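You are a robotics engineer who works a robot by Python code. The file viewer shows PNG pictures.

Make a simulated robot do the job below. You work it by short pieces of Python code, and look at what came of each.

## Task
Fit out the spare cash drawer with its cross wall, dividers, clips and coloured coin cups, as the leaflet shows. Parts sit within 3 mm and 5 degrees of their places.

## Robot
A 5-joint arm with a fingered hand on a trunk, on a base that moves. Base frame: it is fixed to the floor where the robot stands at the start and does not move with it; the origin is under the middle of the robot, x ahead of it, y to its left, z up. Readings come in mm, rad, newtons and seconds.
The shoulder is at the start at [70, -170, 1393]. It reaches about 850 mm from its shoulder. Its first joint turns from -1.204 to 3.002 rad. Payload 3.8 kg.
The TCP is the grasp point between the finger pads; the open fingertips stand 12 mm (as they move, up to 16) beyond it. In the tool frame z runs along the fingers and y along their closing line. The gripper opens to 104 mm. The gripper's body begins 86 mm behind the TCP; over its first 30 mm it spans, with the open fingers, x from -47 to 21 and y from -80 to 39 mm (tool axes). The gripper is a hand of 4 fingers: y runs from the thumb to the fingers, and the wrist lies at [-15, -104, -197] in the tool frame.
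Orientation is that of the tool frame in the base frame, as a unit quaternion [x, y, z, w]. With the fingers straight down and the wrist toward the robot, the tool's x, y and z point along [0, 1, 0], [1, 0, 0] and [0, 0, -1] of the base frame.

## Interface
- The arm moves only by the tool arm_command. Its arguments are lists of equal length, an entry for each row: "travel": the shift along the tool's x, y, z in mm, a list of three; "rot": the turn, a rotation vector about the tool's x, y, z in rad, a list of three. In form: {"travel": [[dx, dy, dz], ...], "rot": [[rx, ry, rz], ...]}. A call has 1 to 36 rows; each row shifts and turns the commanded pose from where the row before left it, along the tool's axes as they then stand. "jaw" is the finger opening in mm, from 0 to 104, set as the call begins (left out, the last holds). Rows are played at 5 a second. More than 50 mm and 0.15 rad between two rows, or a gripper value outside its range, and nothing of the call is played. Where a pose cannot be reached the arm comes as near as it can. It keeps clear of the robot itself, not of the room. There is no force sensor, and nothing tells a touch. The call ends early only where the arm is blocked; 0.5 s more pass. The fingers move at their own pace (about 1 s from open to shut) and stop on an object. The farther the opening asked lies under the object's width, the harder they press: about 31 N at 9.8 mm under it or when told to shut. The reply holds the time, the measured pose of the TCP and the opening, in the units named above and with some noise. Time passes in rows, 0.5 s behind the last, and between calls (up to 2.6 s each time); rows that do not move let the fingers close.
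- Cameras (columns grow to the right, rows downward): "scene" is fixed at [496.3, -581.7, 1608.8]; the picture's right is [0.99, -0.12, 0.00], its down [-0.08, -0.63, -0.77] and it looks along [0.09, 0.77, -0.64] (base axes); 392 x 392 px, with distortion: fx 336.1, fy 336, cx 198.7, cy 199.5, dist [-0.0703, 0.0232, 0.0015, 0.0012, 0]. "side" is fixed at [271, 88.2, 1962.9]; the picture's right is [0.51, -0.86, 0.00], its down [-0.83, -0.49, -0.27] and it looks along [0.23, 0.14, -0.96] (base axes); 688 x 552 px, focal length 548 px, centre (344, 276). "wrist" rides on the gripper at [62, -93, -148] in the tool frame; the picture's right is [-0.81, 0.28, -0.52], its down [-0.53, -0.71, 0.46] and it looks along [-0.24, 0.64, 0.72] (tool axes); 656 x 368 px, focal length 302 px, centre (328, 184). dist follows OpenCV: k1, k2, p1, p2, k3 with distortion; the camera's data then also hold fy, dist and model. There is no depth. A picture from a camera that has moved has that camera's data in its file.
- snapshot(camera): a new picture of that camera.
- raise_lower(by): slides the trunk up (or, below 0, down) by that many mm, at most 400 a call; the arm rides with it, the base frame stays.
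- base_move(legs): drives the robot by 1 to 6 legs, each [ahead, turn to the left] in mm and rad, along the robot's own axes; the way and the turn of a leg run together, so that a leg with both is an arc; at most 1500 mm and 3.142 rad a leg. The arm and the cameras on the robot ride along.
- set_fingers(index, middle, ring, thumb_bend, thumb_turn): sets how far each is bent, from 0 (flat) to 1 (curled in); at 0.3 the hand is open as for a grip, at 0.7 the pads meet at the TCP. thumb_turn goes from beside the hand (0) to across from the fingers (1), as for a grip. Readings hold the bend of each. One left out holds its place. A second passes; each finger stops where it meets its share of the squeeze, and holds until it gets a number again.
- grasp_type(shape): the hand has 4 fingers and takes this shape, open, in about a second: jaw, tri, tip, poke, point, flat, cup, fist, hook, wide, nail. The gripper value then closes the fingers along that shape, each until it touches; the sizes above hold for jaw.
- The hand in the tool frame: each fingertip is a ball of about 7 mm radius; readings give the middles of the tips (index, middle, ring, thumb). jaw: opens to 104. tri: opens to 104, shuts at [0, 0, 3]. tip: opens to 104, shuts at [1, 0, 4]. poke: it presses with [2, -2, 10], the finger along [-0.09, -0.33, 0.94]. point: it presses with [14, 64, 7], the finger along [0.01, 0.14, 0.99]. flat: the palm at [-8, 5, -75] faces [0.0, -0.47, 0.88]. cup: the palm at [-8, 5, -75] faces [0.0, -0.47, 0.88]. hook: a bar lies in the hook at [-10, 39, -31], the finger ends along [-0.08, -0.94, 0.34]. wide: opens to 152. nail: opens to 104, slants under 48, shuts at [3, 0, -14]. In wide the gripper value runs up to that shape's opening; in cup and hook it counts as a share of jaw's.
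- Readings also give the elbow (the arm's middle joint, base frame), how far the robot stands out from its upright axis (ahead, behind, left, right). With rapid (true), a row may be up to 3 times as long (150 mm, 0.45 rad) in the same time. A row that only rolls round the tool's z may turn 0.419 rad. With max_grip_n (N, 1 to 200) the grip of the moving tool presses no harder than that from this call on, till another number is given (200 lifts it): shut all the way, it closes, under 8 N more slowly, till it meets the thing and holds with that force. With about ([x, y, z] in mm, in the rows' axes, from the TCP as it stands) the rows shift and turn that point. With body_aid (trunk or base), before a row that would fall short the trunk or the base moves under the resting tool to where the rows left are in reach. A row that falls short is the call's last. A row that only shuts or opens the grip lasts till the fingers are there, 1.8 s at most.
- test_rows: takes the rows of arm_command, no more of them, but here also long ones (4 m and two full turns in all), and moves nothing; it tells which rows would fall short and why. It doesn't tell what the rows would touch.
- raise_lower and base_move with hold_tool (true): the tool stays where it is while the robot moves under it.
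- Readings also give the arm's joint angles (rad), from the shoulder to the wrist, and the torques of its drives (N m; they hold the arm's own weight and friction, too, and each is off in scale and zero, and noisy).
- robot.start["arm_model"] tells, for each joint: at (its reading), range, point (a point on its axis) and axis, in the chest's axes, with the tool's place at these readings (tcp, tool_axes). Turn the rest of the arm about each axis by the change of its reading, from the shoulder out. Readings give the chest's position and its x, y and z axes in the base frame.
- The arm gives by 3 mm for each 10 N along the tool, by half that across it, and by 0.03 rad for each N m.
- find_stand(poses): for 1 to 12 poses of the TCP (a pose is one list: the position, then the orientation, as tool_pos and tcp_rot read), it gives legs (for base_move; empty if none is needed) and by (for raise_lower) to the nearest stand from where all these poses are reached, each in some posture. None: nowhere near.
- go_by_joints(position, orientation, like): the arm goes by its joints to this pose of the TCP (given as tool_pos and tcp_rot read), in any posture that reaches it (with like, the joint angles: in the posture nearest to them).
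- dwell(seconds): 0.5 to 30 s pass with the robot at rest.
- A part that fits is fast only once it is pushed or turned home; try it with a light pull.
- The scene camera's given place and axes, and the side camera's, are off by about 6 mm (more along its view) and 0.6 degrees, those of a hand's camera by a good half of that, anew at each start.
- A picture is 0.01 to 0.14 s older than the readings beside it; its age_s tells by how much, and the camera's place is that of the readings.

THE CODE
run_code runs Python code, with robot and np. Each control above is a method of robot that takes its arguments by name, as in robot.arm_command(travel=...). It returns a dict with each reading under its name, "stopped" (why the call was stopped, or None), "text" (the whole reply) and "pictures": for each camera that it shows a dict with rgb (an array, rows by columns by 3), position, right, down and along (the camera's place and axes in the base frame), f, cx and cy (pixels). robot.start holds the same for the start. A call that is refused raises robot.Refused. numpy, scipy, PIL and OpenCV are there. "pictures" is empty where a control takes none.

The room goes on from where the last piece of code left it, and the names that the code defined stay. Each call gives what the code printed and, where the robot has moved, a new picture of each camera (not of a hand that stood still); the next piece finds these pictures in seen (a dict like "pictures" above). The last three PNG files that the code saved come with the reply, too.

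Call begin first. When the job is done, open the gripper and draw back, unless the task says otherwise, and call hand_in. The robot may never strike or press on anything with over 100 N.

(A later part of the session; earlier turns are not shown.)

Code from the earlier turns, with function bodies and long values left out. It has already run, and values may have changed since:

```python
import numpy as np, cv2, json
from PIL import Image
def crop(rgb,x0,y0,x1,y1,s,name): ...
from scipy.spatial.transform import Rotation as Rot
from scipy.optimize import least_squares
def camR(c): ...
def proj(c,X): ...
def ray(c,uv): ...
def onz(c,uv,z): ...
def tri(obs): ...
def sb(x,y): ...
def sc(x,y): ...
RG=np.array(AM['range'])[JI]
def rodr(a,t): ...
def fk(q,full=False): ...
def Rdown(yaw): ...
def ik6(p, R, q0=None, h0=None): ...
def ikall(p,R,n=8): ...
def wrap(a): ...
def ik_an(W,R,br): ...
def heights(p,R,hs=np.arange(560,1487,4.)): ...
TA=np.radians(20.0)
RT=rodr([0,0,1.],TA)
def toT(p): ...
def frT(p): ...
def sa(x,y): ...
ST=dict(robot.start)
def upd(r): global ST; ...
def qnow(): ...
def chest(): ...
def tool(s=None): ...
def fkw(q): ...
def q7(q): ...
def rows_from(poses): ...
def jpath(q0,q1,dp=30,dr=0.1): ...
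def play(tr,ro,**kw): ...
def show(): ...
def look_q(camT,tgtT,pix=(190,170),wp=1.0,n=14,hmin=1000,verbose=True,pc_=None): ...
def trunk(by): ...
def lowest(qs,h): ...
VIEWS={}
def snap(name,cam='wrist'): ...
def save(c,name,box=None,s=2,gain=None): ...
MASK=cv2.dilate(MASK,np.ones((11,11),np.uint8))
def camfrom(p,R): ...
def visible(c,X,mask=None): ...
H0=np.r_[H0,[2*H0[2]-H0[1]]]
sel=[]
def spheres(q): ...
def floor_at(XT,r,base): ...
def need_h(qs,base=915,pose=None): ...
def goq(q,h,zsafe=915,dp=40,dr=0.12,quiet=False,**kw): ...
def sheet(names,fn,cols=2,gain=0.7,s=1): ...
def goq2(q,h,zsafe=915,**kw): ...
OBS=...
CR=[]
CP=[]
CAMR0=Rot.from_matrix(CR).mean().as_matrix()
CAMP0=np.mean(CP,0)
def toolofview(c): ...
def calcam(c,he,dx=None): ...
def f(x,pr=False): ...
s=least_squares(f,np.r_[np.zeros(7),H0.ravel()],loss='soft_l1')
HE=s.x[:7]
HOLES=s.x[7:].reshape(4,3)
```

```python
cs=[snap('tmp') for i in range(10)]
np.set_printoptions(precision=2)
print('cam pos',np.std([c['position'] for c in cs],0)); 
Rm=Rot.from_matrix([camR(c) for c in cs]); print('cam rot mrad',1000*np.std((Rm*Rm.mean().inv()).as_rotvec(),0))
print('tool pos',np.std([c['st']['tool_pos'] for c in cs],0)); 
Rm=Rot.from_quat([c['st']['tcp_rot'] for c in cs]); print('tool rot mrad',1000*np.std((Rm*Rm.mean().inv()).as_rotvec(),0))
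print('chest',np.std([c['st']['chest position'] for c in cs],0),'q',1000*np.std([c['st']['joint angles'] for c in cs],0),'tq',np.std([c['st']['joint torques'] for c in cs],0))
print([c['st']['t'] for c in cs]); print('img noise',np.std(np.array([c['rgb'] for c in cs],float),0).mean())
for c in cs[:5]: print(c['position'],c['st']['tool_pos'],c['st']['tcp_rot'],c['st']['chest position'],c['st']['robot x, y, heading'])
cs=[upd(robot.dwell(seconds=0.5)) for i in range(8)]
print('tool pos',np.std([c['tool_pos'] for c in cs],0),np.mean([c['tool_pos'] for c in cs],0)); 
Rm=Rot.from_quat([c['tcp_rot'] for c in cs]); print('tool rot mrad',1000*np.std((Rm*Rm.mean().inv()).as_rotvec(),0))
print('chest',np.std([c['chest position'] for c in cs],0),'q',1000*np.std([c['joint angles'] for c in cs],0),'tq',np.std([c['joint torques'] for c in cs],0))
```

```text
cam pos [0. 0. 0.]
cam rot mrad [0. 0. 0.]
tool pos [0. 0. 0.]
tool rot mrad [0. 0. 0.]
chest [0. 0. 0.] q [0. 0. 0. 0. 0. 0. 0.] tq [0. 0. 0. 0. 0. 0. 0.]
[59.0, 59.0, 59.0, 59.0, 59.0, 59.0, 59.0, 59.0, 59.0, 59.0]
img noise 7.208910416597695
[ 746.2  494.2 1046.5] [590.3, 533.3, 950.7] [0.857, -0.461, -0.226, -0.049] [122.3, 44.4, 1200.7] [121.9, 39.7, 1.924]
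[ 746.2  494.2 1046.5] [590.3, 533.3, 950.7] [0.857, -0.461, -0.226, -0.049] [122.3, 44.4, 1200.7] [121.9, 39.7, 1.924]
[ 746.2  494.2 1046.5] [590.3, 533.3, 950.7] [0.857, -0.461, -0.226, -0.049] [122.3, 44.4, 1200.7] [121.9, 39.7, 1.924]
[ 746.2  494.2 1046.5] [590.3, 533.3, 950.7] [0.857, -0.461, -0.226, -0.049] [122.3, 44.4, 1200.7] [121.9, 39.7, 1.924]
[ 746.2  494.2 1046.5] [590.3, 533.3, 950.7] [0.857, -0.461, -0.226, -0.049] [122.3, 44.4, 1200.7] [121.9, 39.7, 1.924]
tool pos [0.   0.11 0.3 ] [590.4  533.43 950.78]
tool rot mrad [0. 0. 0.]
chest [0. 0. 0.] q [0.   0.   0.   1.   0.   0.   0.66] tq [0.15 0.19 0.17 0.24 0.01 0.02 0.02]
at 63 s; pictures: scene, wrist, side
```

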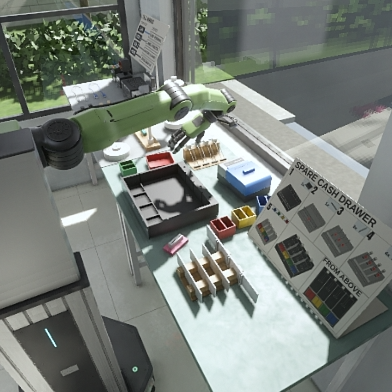

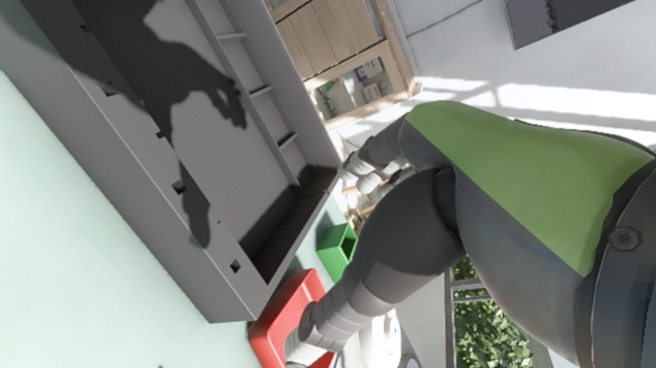

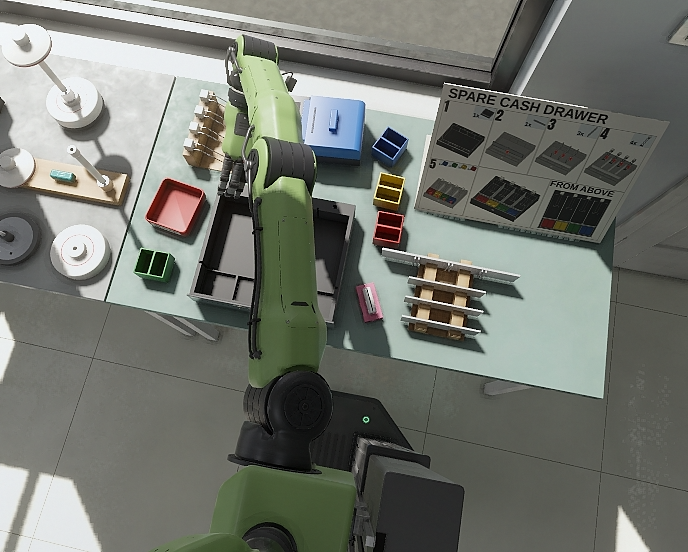

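```python
np.set_printoptions(precision=1)
def snap(name,cam='wrist',n=5):
    ims=[]
    for i in range(n):
        r=upd(robot.snapshot(camera=cam)); c=dict(r['pictures'][cam]); ims.append(c['rgb'].astype(np.float32))
    c['rgb']=np.mean(ims,0); c['st']=ST; VIEWS[name]=c; return c
VIEWS.pop('tmp',None)
PIXOFF=0.5
def warp(c,o,eu,ev,nu,nv):
    U,V=np.meshgrid(np.arange(nu)+.5,np.arange(nv)+.5); X=o+U[...,None]*eu+V[...,None]*ev
    Xb=frT(X.reshape(-1,3)); uv=proj(c,Xb); z=(Xb-c['position'])@np.array(c['along']); uv[z<1]=-100
    uv=(uv-PIXOFF).reshape(nv,nu,2).astype(np.float32)
    return cv2.remap(np.asarray(c['rgb'],np.float32),uv[...,0],uv[...,1],cv2.INTER_CUBIC)
def ortho(c,z,xr,yr,s=4,gain=0.7,grid=10,marks=(),segs=()):
    # top view: X up, Y to the left
    im=warp(c,np.array([xr[1],yr[1],z],float),np.array([0,-1/s,0]),np.array([-1/s,0,0]),int((yr[1]-yr[0])*s),int((xr[1]-xr[0])*s))
    im=np.ascontiguousarray((255*(im.clip(0,255)/255)**gain).astype(np.uint8))
    if grid:
        for x in np.arange(np.ceil(xr[0]/grid)*grid,xr[1],grid):
            v=int((xr[1]-x)*s); cv2.line(im,(0,v),(8,v),(255,0,0),1); cv2.putText(im,'%d'%x,(10,v+4),0,0.38,(255,0,0),1)
        for y in np.arange(np.ceil(yr[0]/grid)*grid,yr[1],grid):
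            u=int((yr[1]-y)*s); cv2.line(im,(u,0),(u,8),(255,0,0),1); cv2.putText(im,'%d'%y,(u-11,20),0,0.38,(255,0,0),1)
    for m in marks: cv2.drawMarker(im,(int((yr[1]-m[1])*s),int((xr[1]-m[0])*s)),(0,255,0),cv2.MARKER_CROSS,8,1)
    for a,b in segs: cv2.line(im,(int((yr[1]-a[1])*s),int((xr[1]-a[0])*s)),(int((yr[1]-b[1])*s),int((xr[1]-b[0])*s)),(0,255,0),1)
    return im
def cc(n): return calcam(VIEWS[n],HE)
Image.fromarray(ortho(cc('d0'),858.7,(470,760),(30,370),4,grid=20)).save('a.png')
Image.fromarray(ortho(cc('c9'),858.7,(470,760),(30,370),4,grid=20)).save('b.png')
```

```text
at 63 s; pictures: a.png, b.png
```

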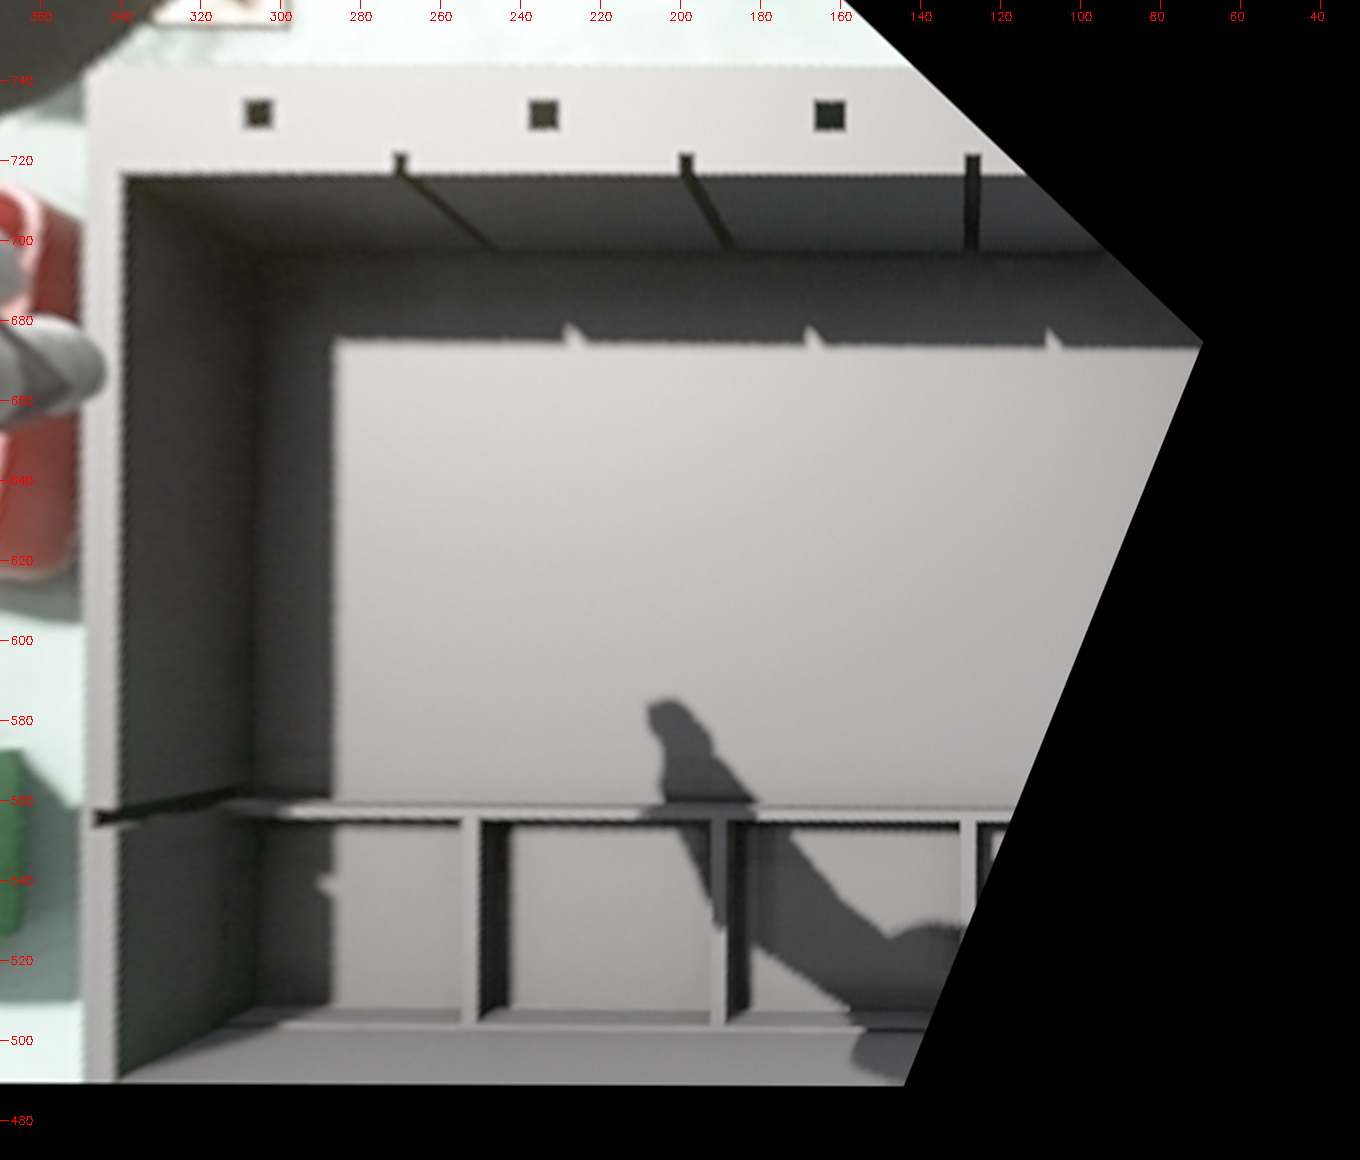

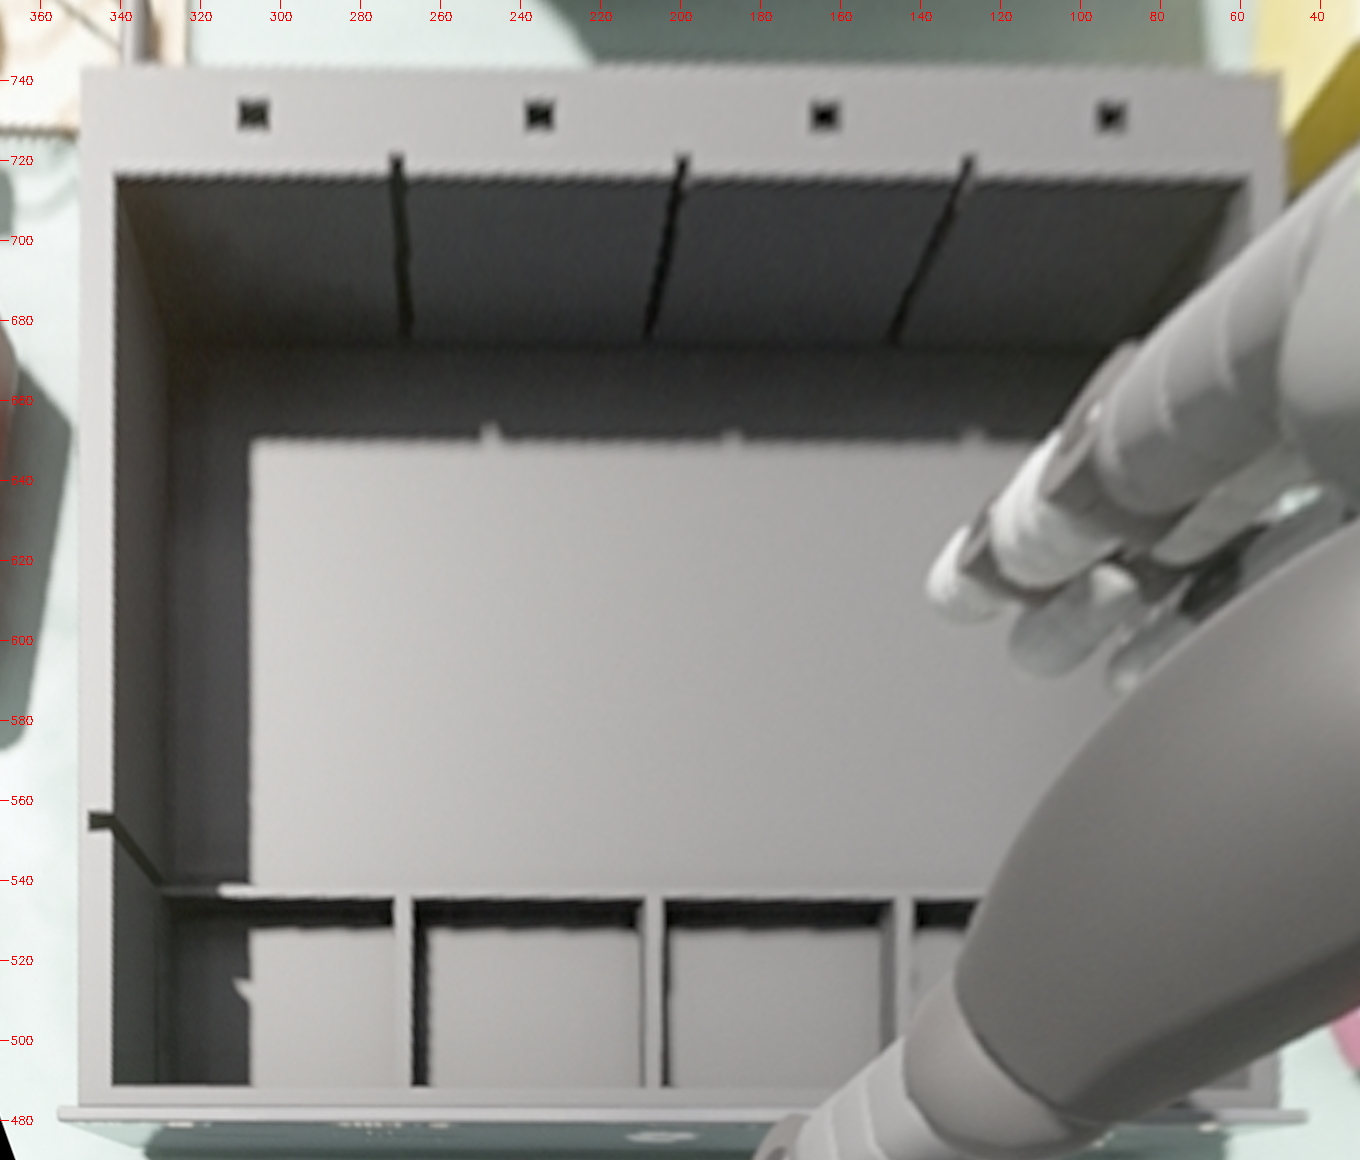

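```python
from scipy.ndimage import map_coordinates, gaussian_filter1d
def gray(c):
    if '_g' not in c: c['_g']=cv2.GaussianBlur(np.asarray(c['rgb'],np.float32),(0,0),0.5)
    return c['_g']
def measure(c,segs,rng=3.0,step=4.0,mask=None,thr=5.0):
    # segs: (N,2,3) base frame. returns idx,t,normal,target,weight
    g=gray(c); out=[]; ss=np.arange(-rng-1.5,rng+1.51,0.25); mask=MASK if mask is None else mask; Hh,Ww=g.shape[:2]
    for i,(A,B) in enumerate(segs):
        if min((A-c['position'])@c['along'],(B-c['position'])@c['along'])<15: 
            pass
        L=np.linalg.norm(B-A); n=max(1,int(L/step)); ts=(np.arange(n)+.5)/n
        X=A+ts[:,None]*(B-A); z=(X-c['position'])@c['along']; uv=proj(c,X); d=proj(c,X+(B-A)/L*0.5)-uv; sc_=np.linalg.norm(d,axis=1)*2; d/=np.linalg.norm(d,axis=1)[:,None]
        for t,p,dd,zz,k in zip(ts,uv,d,z,sc_):
            if zz<15 or not(6<p[0]<Ww-6 and 6<p[1]<Hh-6) or (mask.shape==g.shape[:2] and mask[int(p[1]),int(p[0])]): continue
            nn=np.array([-dd[1],dd[0]]); w=min(2.0,0.4*k*L/n); tt=np.linspace(-w,w,5)
            pts=p[None,None]+ss[:,None,None]*nn+tt[None,:,None]*dd-PIXOFF
            pr=np.stack([map_coordinates(g[...,ch],[pts[...,1],pts[...,0]],order=1,mode='nearest').mean(1) for ch in range(3)],1)
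            gr=np.sqrt((gaussian_filter1d(pr,2.0,axis=0,order=1,mode='nearest')**2).mean(1))*4
            sc2=gr*np.exp(-0.5*(ss/rng)**2); loc=[j for j in range(5,len(ss)-5) if gr[j]>=gr[j-1] and gr[j]>gr[j+1]]
            if not loc: continue
            j=max(loc,key=lambda j:sc2[j])
            if gr[j]<thr: continue
            o=ss[j]+0.25*0.5*(gr[j-1]-gr[j+1])/(gr[j-1]-2*gr[j]+gr[j+1])
            out.append((i,t,nn[0],nn[1],*(p+o*nn),min(1,gr[j]/15)))
    return np.array(out).reshape(-1,7)
def eres(c,segs,m):
    if len(m)==0: return np.zeros(0)
    i=m[:,0].astype(int); X=segs[i,0]+m[:,1:2]*(segs[i,1]-segs[i,0]); return ((proj(c,X)-m[:,4:6])*m[:,2:4]).sum(1)*m[:,6]
DN=['wi','wo','xb','xo','pitch','hs','sw','xs','xc','cw','yc','xf']
DD=dict(wi=142,wo=150,xb=-15.3,xo=11.8,pitch=71.5,hs=7.2,sw=3.8,xs=-10,xc=-176.2,cw=4.2,yc=148,xf=-243)
def drawer_local(D):
    S=[]; wi,wo,xb,xo,pt,hs,sw,xs,xc,cw,yc,xf=[D[k] for k in DN]
    for s in (1,-1):
        S+=[[(xf+3,s*wi),(xc-5,s*wi)],[(xc+5,s*wi),(xb-3,s*wi)],[(xf+3,s*wo),(xc-5,s*wo)],[(xc+5,s*wo),(xo-3,s*wo)]]
        S+=[[(xc+a*cw/2,s*(wi+2)),(xc+a*cw/2,s*(yc-1.2))] for a in (1,-1)]
    for k in (-1.5,-.5,.5,1.5):
        y=k*pt; h=hs/2; e=h-1.5
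        S+=[[(xb,y-30),(xb,y+30)],[(xo,y-33),(xo,y+33)],[(xf,y-32),(xf,y+32)]]
        S+=[[(h,y-e),(h,y+e)],[(-h,y-e),(-h,y+e)],[(-e,y+h),(e,y+h)],[(-e,y-h),(e,y-h)]]
    for k in (-1,0,1):
        S+=[[(xb+1.5,k*pt+a*sw/2),(xs-1.2,k*pt+a*sw/2)] for a in (1,-1)]
    S=np.array(S,float); return np.concatenate([S,np.zeros(S.shape[:2]+(1,))],-1)
def place(S,pose):  # pose: x,y,z (T frame), yaw rad
    return frT(S@rodr([0,0,1.],pose[3]).T+pose[:3])
DP=np.array([731.6,198.5,858.7,0.002])
names=['d0','d1','c9','c7','c5','c6','c3','c1','c4','c2']
def unpack(x):
    D=dict(DD); D.update(zip(fr,x[10:10+len(fr)])); return x[:6],x[6:10],D,x[10+len(fr):].reshape(-1,6)
fr=['wi','wo','xb','xo','pitch','hs','sw','xc','cw','xf']
x=np.r_[HE[:6],DP,[DD[k] for k in fr],np.zeros(6*len(names))]
for rng in (3,2,1.5):
    he,dp,D,dv=unpack(x); S=place(drawer_local(D),dp)
    Ms=[measure(calcam(VIEWS[n],he,d),S,rng,step=6) for n,d in zip(names,dv)]
    def f(x):
        he,dp,D,dv=unpack(x); S=place(drawer_local(D),dp)
        r=np.concatenate([eres(calcam(VIEWS[n],he,d),S,m) for n,d,m in zip(names,dv,Ms)])/0.4
        r=np.sign(r)*np.sqrt(2*np.log1p(r*r/2))*0.6
        return np.r_[r,(dv[:,:3]/0.5).ravel(),(dv[:,3:]/0.0015).ravel(),he[:3]/5,he[3:]/0.01]
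    s=least_squares(f,x,x_scale='jac',max_nfev=15); x=s.x
he,dp,D,dv=unpack(x); S=place(drawer_local(D),dp)
np.set_printoptions(precision=2)
print(he[:3],np.degrees(he[3:]),dp[:3],np.degrees(dp[3]),{k:round(float(v),2) for k,v in D.items()})
for n,d,m in zip(names,dv,Ms):
    pr,Rr=tool(VIEWS[n]['st']); pv,Rv=toolofview(VIEWS[n])
    print(n,len(m),'%.2f'%np.median(np.abs(eres(calcam(VIEWS[n],he,d),S,m))),d[:3],1000*d[3:],'| reading-cam',pr-pv,1000*Rot.from_matrix(Rr@Rv.T).as_rotvec())
HE=he.copy(); DP=dp.copy(); DD=D
```

```text
[ 1.94 -0.97  5.24] [-0.48  0.12  0.17] [731.62 198.19 858.41] -0.33010541953563327 {'wi': 142.17, 'wo': 150.95, 'xb': -14.56, 'xo': 12.79, 'pitch': 71.54, 'hs': 7.44, 'sw': 3.95, 'xs': -10.0, 'xc': -176.74, 'cw': 4.93, 'yc': 148.0, 'xf': -242.95}
d0 125 0.09 [0.55 0.19 0.63] [ 0.38 -0.69  0.26] | reading-cam [0.45 0.51 0.58] [-0.72  1.31  0.28]
d1 127 0.19 [-0.44  0.09 -0.09] [ 0.59  0.4  -0.3 ] | reading-cam [-0.86  1.57  0.57] [ 1.42 -3.24 -1.27]
c9 183 0.09 [ 0.36 -0.52  0.16] [ 0.8  -0.53 -0.9 ] | reading-cam [ 0.33 -0.31  1.74] [0.47 1.21 0.82]
c7 79 0.30 [0.36 0.22 0.54] [-0.58 -1.2   0.63] | reading-cam [0.06 0.07 0.91] [-1.42 -1.89 -1.33]
c5 99 0.15 [-0.5   0.18 -0.48] [1.23 0.8  1.13] | reading-cam [-0.53  0.41 -0.79] [ 0.6  -0.5  -0.29]
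c6 193 0.15 [0.45 0.09 0.1 ] [-0.19 -0.54  0.07] | reading-cam [-0.51  0.5   0.66] [-2.27 -1.3   1.27]
c3 169 0.10 [-0.85 -0.04 -0.31] [-0.97 -0.23  0.3 ] | reading-cam [-0.36  1.26 -1.86] [ 1.03 -0.65  0.05]
c1 162 0.16 [ 0.55 -0.16 -0.16] [ 0.27  0.11 -0.45] | reading-cam [ 0.66 -0.55  0.83] [ 0.68 -3.94 -0.07]
c4 167 0.13 [-0.1   0.21 -0.2 ] [ 0.51  0.15 -0.01] | reading-cam [ 0.46  1.1  -1.65] [-3.24  1.22  1.43]
c2 134 0.25 [-0.39 -0.26 -0.18] [-0.12  0.76 -1.24] | reading-cam [-0.62  0.72 -1.22] [-0.49  1.31 -0.02]
at 63 s; pictures: none, as the robot has not moved
```

```python
np.set_printoptions(precision=1)
def toolofview(c):
    R=Rot.from_matrix(camR(c).T@CAMR0); p=c['position']-R.as_matrix()@CAMP0
    if 'st' in c:
        pr,Rr=tool(c['st']); R=Rot.from_matrix([R.as_matrix(),Rr]).mean(weights=[.65,.35]); p=.6*p+.4*pr
    return p,R.as_matrix()
CAMP=CAMP0+HE[:3]; CAMR=Rot.from_rotvec(HE[3:6]).as_matrix()@CAMR0
B=[]
for cam,tg,px in [([690,400,1020],[830,410,830],(230,150)),([800,330,1050],[860,420,830],(200,170)),([860,290,1030],[870,440,840],(200,170)),([820,500,1050],[860,420,830],(200,170))]:
    B.append(look_q(cam,tg,px,n=10)); print('  need',need_h([B[-1][0]],880))
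```

```text
q [0.46, 0.75, 0.38, -0.74, 0.38] h 1461 cam [ 690.5  398.7 1019.9] tcp [831.9 347.9 915.6] z [0.21, -0.47, -0.86] minz 895 cost 27
  need 1449.0779218303524
q [-1.09, 1.98, 0.92, 0.46, 0.64] h 1245 cam [ 803.   325.2 1048.6] tcp [856.7 462.6 940.6] z [0.71, 0.25, -0.65] minz 899 cost 14
  need 1230.3522165225481
q [-0.76, 1.83, 0.72, 0.89, 0.43] h 1151 cam [ 860.8  290.2 1030.1] tcp [877.6 455.9 954.8] z [0.57, 0.51, -0.64] minz 926 cost 9
  need 1110.2587545375181
q [0.94, 0.89, 0.39, -1.73, 1.4] h 1261 cam [ 816.8  494.8 1050.5] tcp [797.6 376.5 912.5] z [-0.31, -0.05, -0.95] minz 889 cost 36
  need 1253.868437117836
at 63 s; pictures: none, as the robot has not moved
```

```python
for i,fn in [(2,'a.png'),(1,'b.png'),(0,'c.png')]:
    goq2(*B[i],zsafe=885); upd(robot.dwell(seconds=0.5)); c=snap('k%d'%i); save(c,fn,(0,0,420,368),3,1.2)
```

```text
tcpT [877.2 456.3 954.2] yawT 147.58 zaxis [ 569  513 -643] open 103.7 chestT [ 130.5   -1.  1152.8] headT 90.08 q [-0.763, 1.829, 0.717, 0.881, 0.433]
tcpT [857.8 462.7 941.8] yawT 141.52 zaxis [ 711  254 -656] open 103.7 chestT [ 129.8   -0.9 1242.5] headT 90.08 q [-1.087, 1.981, 0.916, 0.471, 0.637]
via [-0.42, 1.22, 0.76, 0.16, 0.54]
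tcpT [830.6 349.6 915.4] yawT 38.35 zaxis [ 209 -473 -856] open 103.7 chestT [ 130.8   -0.  1460.8] headT 90.08 q [0.471, 0.749, 0.374, -0.744, 0.374]
at 83 s; pictures: scene, wrist, side, a.png, b.png, c.png
```

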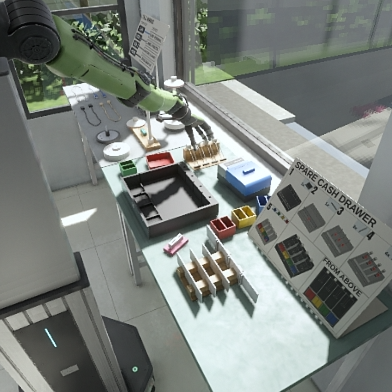

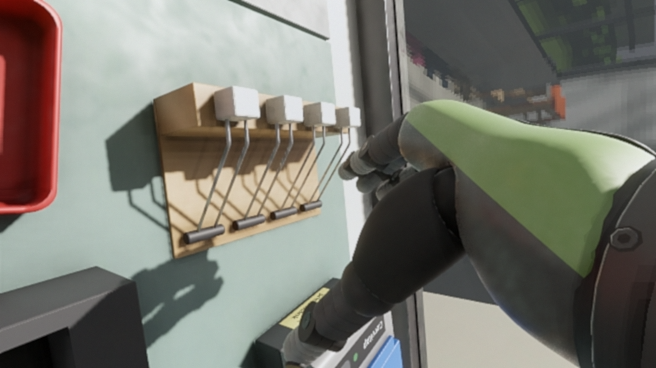

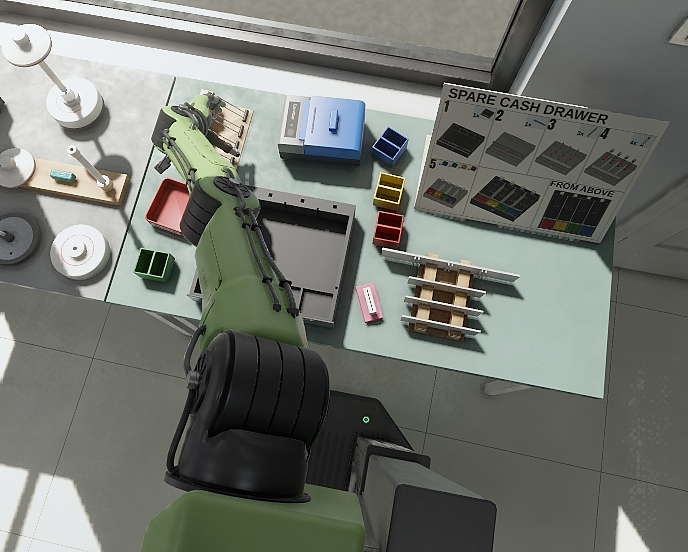

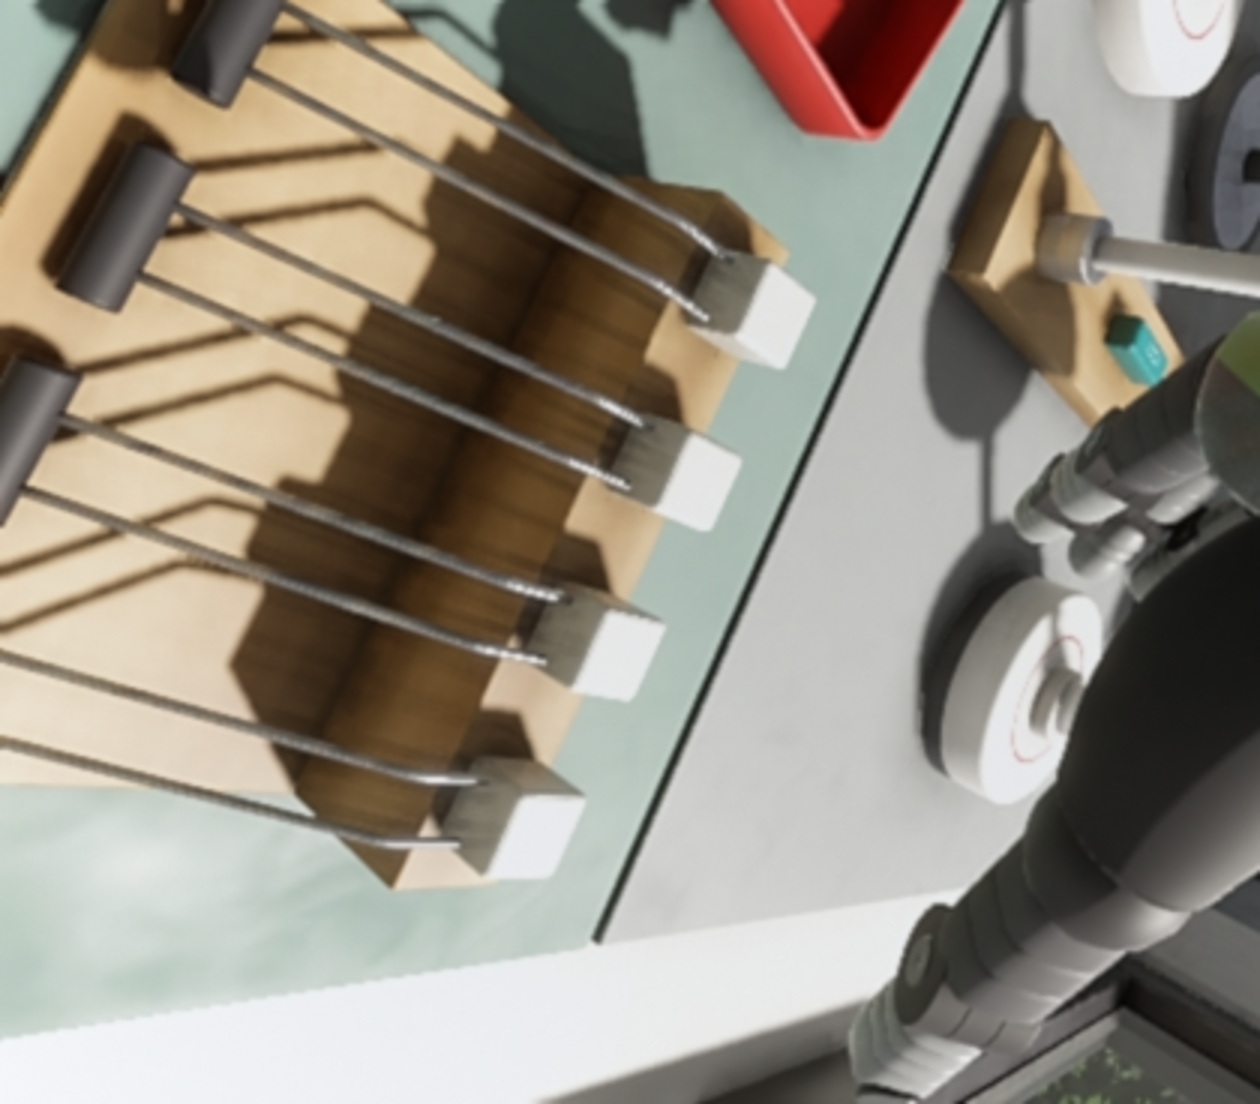

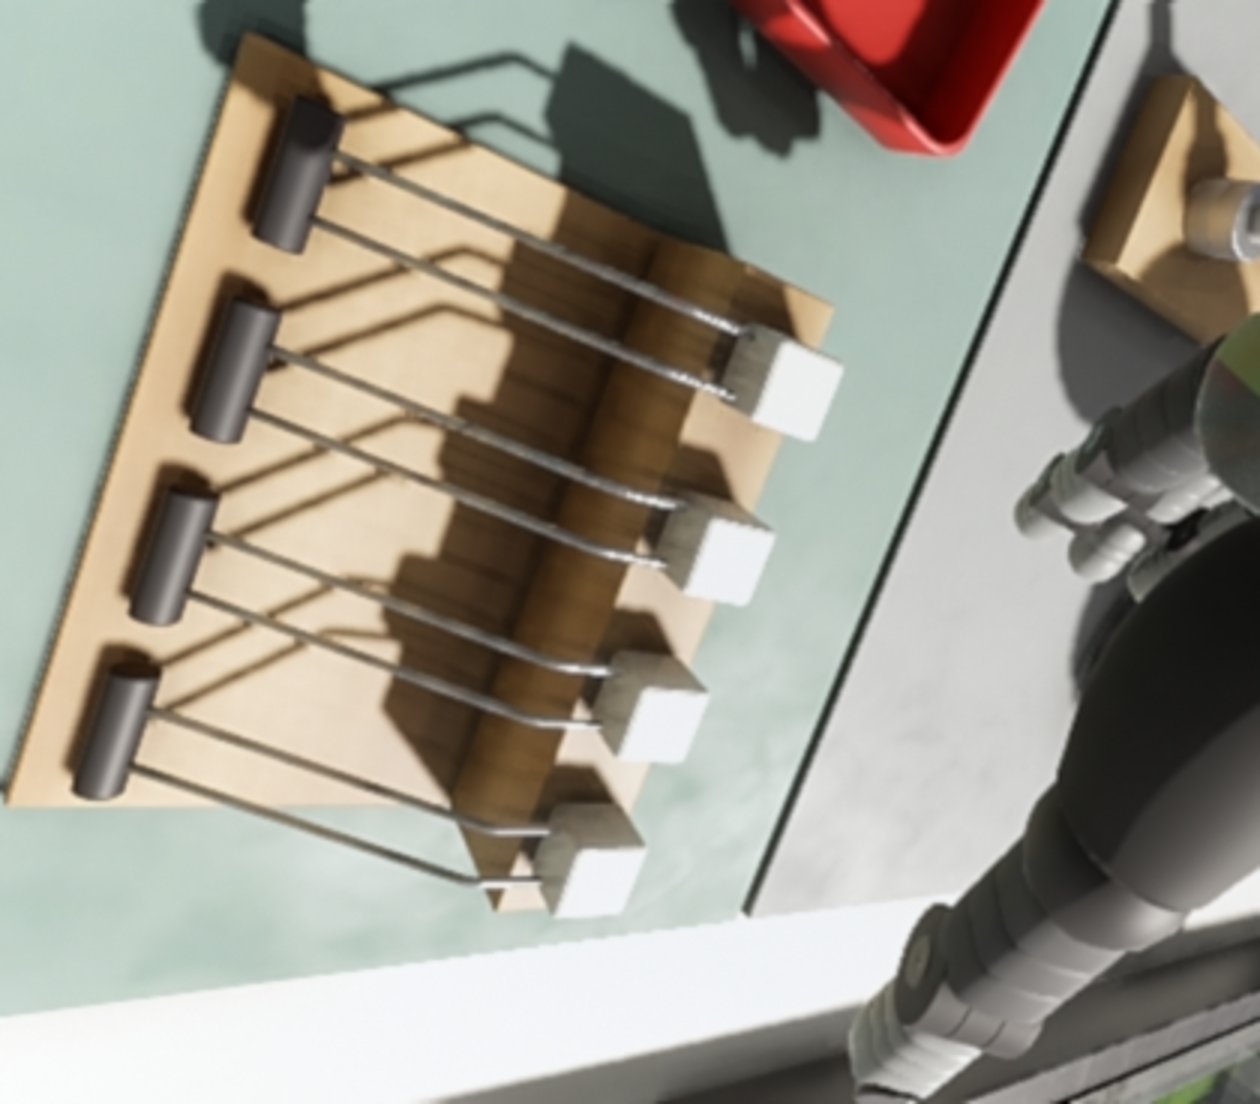

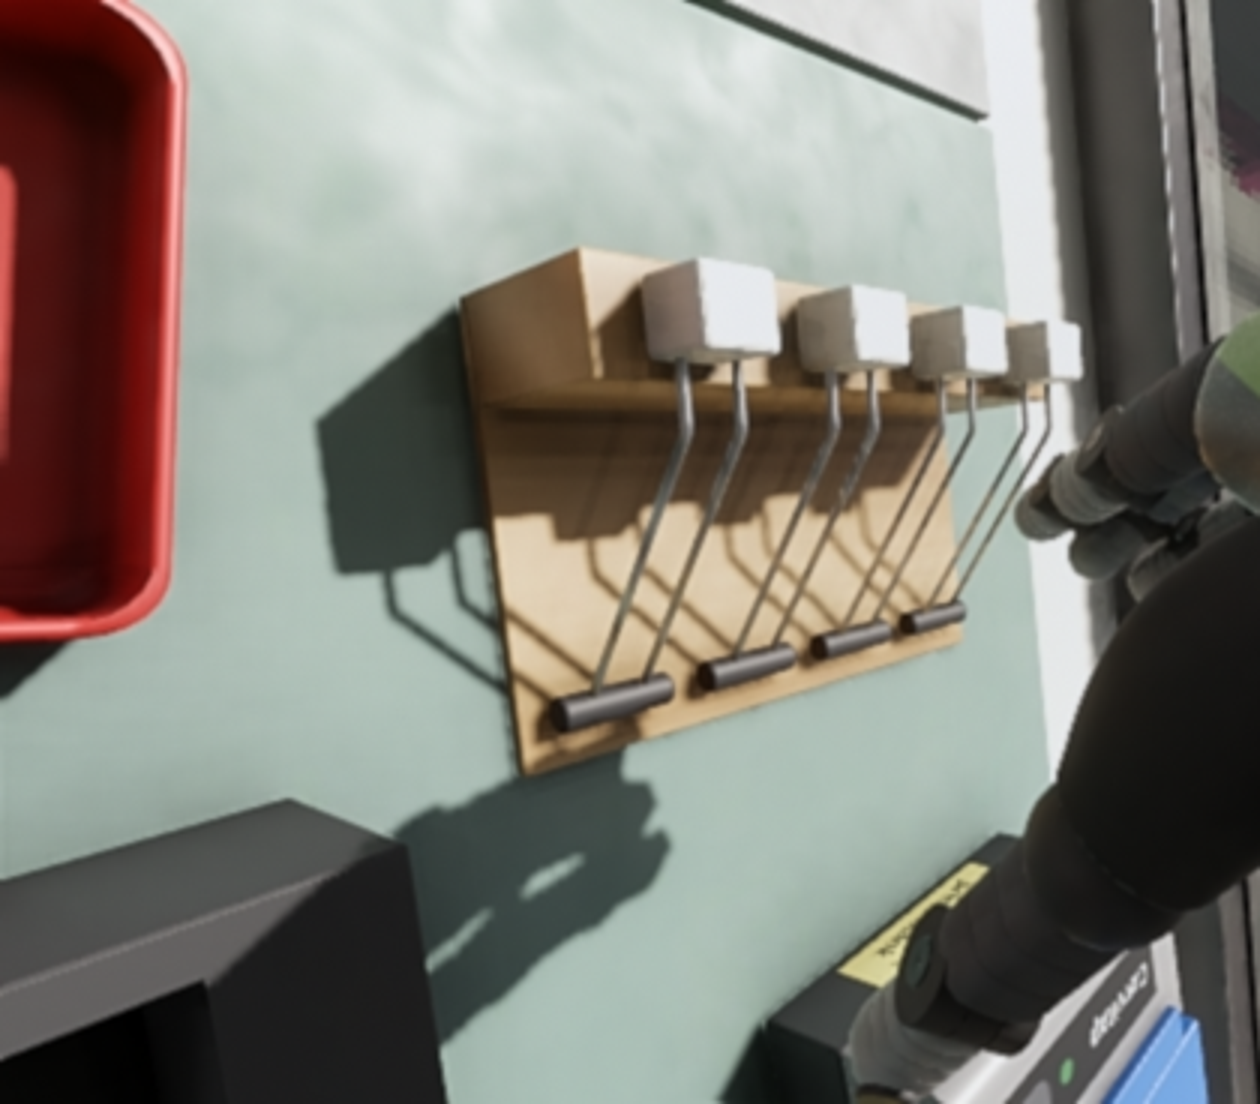

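```python
def RdT(yawT,tilt_x=0,tilt_y=0):
    R=RT@Rdown(yawT)
    return R@Rot.from_rotvec(np.radians([tilt_x,tilt_y,0])).as_matrix()
def solve(pT,R,pose=None,qref=None,allsol=False,hmax=1600):
    pc,Rc=pose or chest(); p=Rc.T@(frT(pT)-[pc[0],pc[1],0]); Rl=Rc.T@R; qref=qnow() if qref is None else qref
    o=heights(p,Rl,np.arange(700,hmax,3.))
    if allsol: return o
    if not o: raise ValueError('no solution')
    k=min(o,key=lambda k:np.abs(k['q']-qref).sum())
    q,h,e=ik6(p,Rl,k['q'],k['h'])
    return q,h
def standT(x,y,head): return (frT([x,y,0]),rodr([0,0,1.],np.radians(head)+TA))
for nm,pT,yaw,y0 in [('pick',[655,-170,850],0,-570),('pick',[655,-170,850],0,-610),('place',[555,198,850],180,-200),('place',[555,198,850],180,-230),('div',[637,198,850],90,-250)]:
    for k in solve(pT,RdT(yaw),standT(130,y0,90),allsol=True): print(nm,y0,'h %.0f'%k['h'],np.round(k['q'],2).tolist(),'m %.2f'%k['m'],k['g'])
q,h=solve([600,420,980],RdT(0)); print(q,h); goq2(q,h,zsafe=885)
ims=[]
for sh,op in [('jaw',25),('jaw',0),('tri',0),('tip',0)]:
    if ST['shape']!=sh: upd(robot.grasp_type(shape=sh))
    r=upd(robot.arm_command(travel=[[0,0,0]]*3,rot=[[0,0,0]]*3,jaw=op,max_grip_n=15)); print(sh,ST['opening'],ST['fingertips'],ST['bend'])
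    c=snap('h_%s%d'%(sh,op)); im=np.ascontiguousarray(cv2.resize((255*(c['rgb'][120:320,230:450]/255)**.8).astype(np.uint8),None,fx=3,fy=3,interpolation=cv2.INTER_CUBIC))
    c0=camfrom(np.zeros(3),np.eye(3))
    for ft in ST['fingertips']:
        uv=proj(c0,ft)[0]; z=(np.array(ft)-CAMP)@CAMR[2]; cv2.circle(im,(int((uv[0]-230)*3),int((uv[1]-120)*3)),int(3*7*302/z),(255,0,0),1)
    ims.append(im)
Image.fromarray(np.vstack([np.hstack(ims[:2]),np.hstack(ims[2:])])).save('a.png')
```

```text
pick -570 h 1370 [0.03, 0.65, 1.4, -1.43, 1.55] m 0.58 [-1.8 -1.6  1.8]
pick -610 h 1321 [0.17, 0.65, 1.41, -1.54, 1.47] m 0.46 [-2.3 -1.6  1.5]
place -200 h 1204 [-1.08, 2.13, 1.37, 1.0, 0.73] m 0.08 [-4.8  0.7  4. ]
place -230 h 1162 [-1.01, 2.19, 1.31, 1.09, 0.81] m 0.14 [-4.8  0.6  2.9]
div -250 h 1233 [-0.93, 1.86, 1.57, -0.0, 1.86] m 0.23 [-6.1  1.   7.7]
[ 0.1  0.6  1.7 -1.8  1.5] 1409.255178578577
tcpT [600.6 417.6 979.2] yawT -0.05 zaxis [    5     3 -1000] open 103.7 chestT [ 131.2   -0.9 1407.9] headT 90.08 q [0.077, 0.651, 1.731, -1.792, 1.527]
jaw 24.4 [[5.6, 18.5, 4.2], [-11.4, 19.0, 3.9], [-26.6, 20.3, -0.1], [0.5, -19.4, 3.0]] [0.61, 0.6, 0.6, 0.61, 1.0]
jaw 0.0 [[6.3, 2.5, 4.9], [-10.8, 1.4, 3.3], [-27.8, 3.8, -0.9], [-2.1, -5.2, 3.8]] [0.7, 0.71, 0.71, 0.7, 1.0]
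tri 28.5 [[9.2, 54.2, 4.2], [-9.1, 3.6, 3.8], [-24.5, -6.7, -55.2], [0.5, -11.0, 3.3]] [0.32, 0.71, 0.95, 0.68, 1.0]
tip 0.0 [[3.4, 2.8, 4.0], [-8.5, -4.3, -49.0], [-24.9, -7.4, -57.5], [0.6, -6.2, 2.2]] [0.7, 0.94, 0.96, 0.7, 1.0]
at 104 s; pictures: scene, wrist, side, a.png
```

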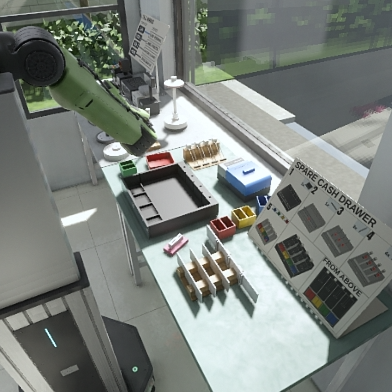

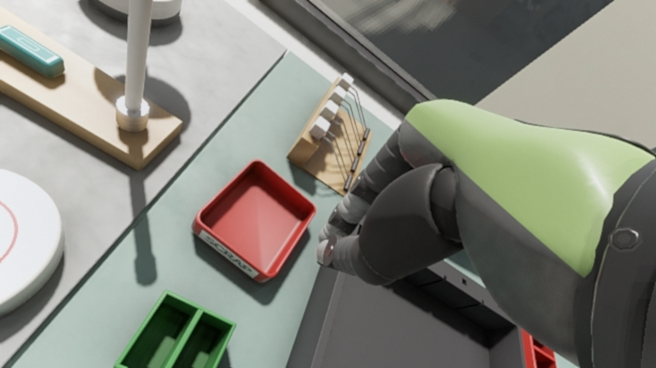

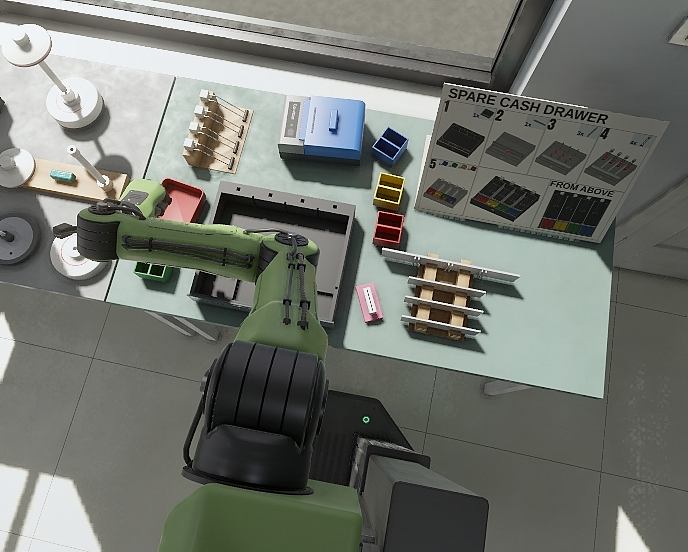

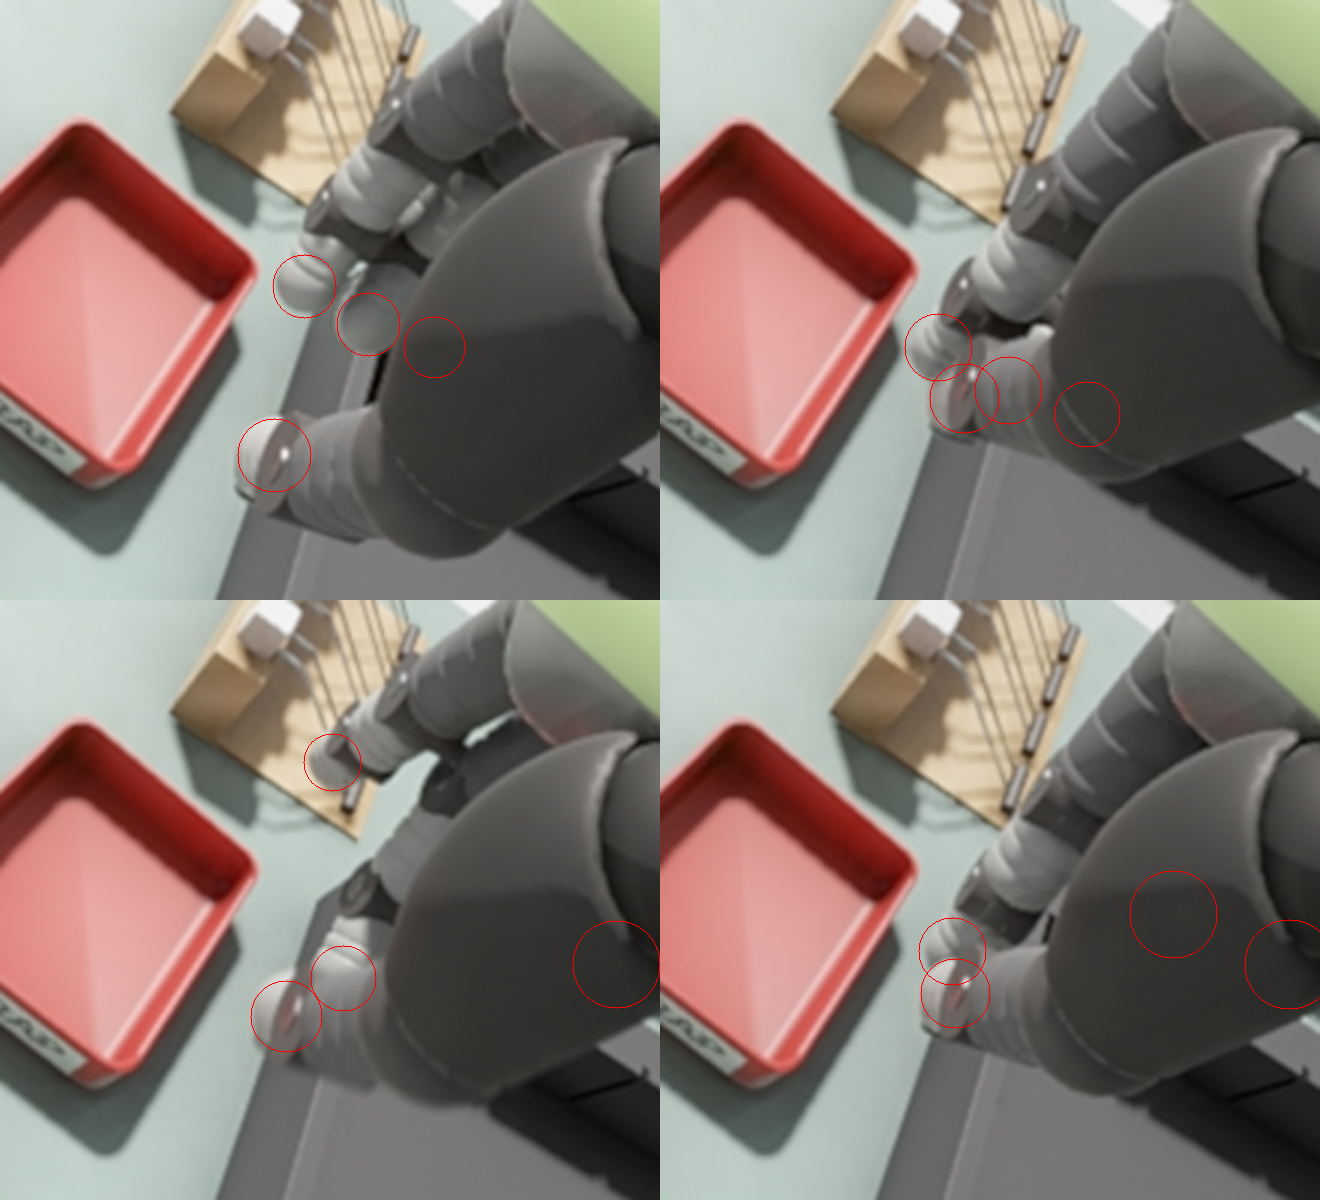

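```python
upd(robot.grasp_type(shape='jaw'))
r=upd(robot.base_move(legs=[[-300,0]])); show(); c=snap('r0'); save(c,'a.png',gain=0.9)
r=upd(robot.base_move(legs=[[-290,0]])); show(); c=snap('r1'); save(c,'b.png',gain=0.9)
print(r['text'])
```

```text
tcpT [600.2 118.1 978.6] yawT -0.05 zaxis [    2     4 -1000] open 96.9 chestT [ 129.8 -303.9 1408.7] headT 90.13 q [0.077, 0.649, 1.728, -1.791, 1.525]
tcpT [ 600.8 -172.9  978.6] yawT -0.05 zaxis [    0     0 -1000] open 96.9 chestT [ 131.4 -591.8 1408.7] headT 90.05 q [0.079, 0.649, 1.728, -1.791, 1.525]
t: 110.5
tool_pos: [623.7, 43.0, 978.6]
tcp_rot: [0.574, 0.819, 0.0, 0.0]
opening: 96.9
shape: jaw
bend: [0.31, 0.3, 0.3, 0.33, 0.97]
fingertips: [[5.4, 58.4, 2.5], [-10.6, 58.9, 3.8], [-28.4, 59.1, 0.2], [0.6, -59.8, 1.5]]
joint angles: [0.079, 0.649, 0.0, 1.728, 0.0, -1.791, 1.525]
joint torques: [7.39, 9.33, 0.14, 4.2, -0.12, 0.17, 0.09]
elbow: [633.8, -268.4, 1140.5]
trunk travel left (down, up): [-861.0, 79.0]
robot x, y, heading: [325.5, -509.9, 1.92]
stands out: [497.0, 272.0, 309.0, 547.0]
chest position: [325.9, -511.2, 1408.7]
chest axes: [[-0.3428, 0.9394, 0.0011], [-0.9394, -0.3428, 0.0002], [0.0006, -0.001, 1.0]]
at 111 s; pictures: scene, wrist, side, a.png, b.png
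```

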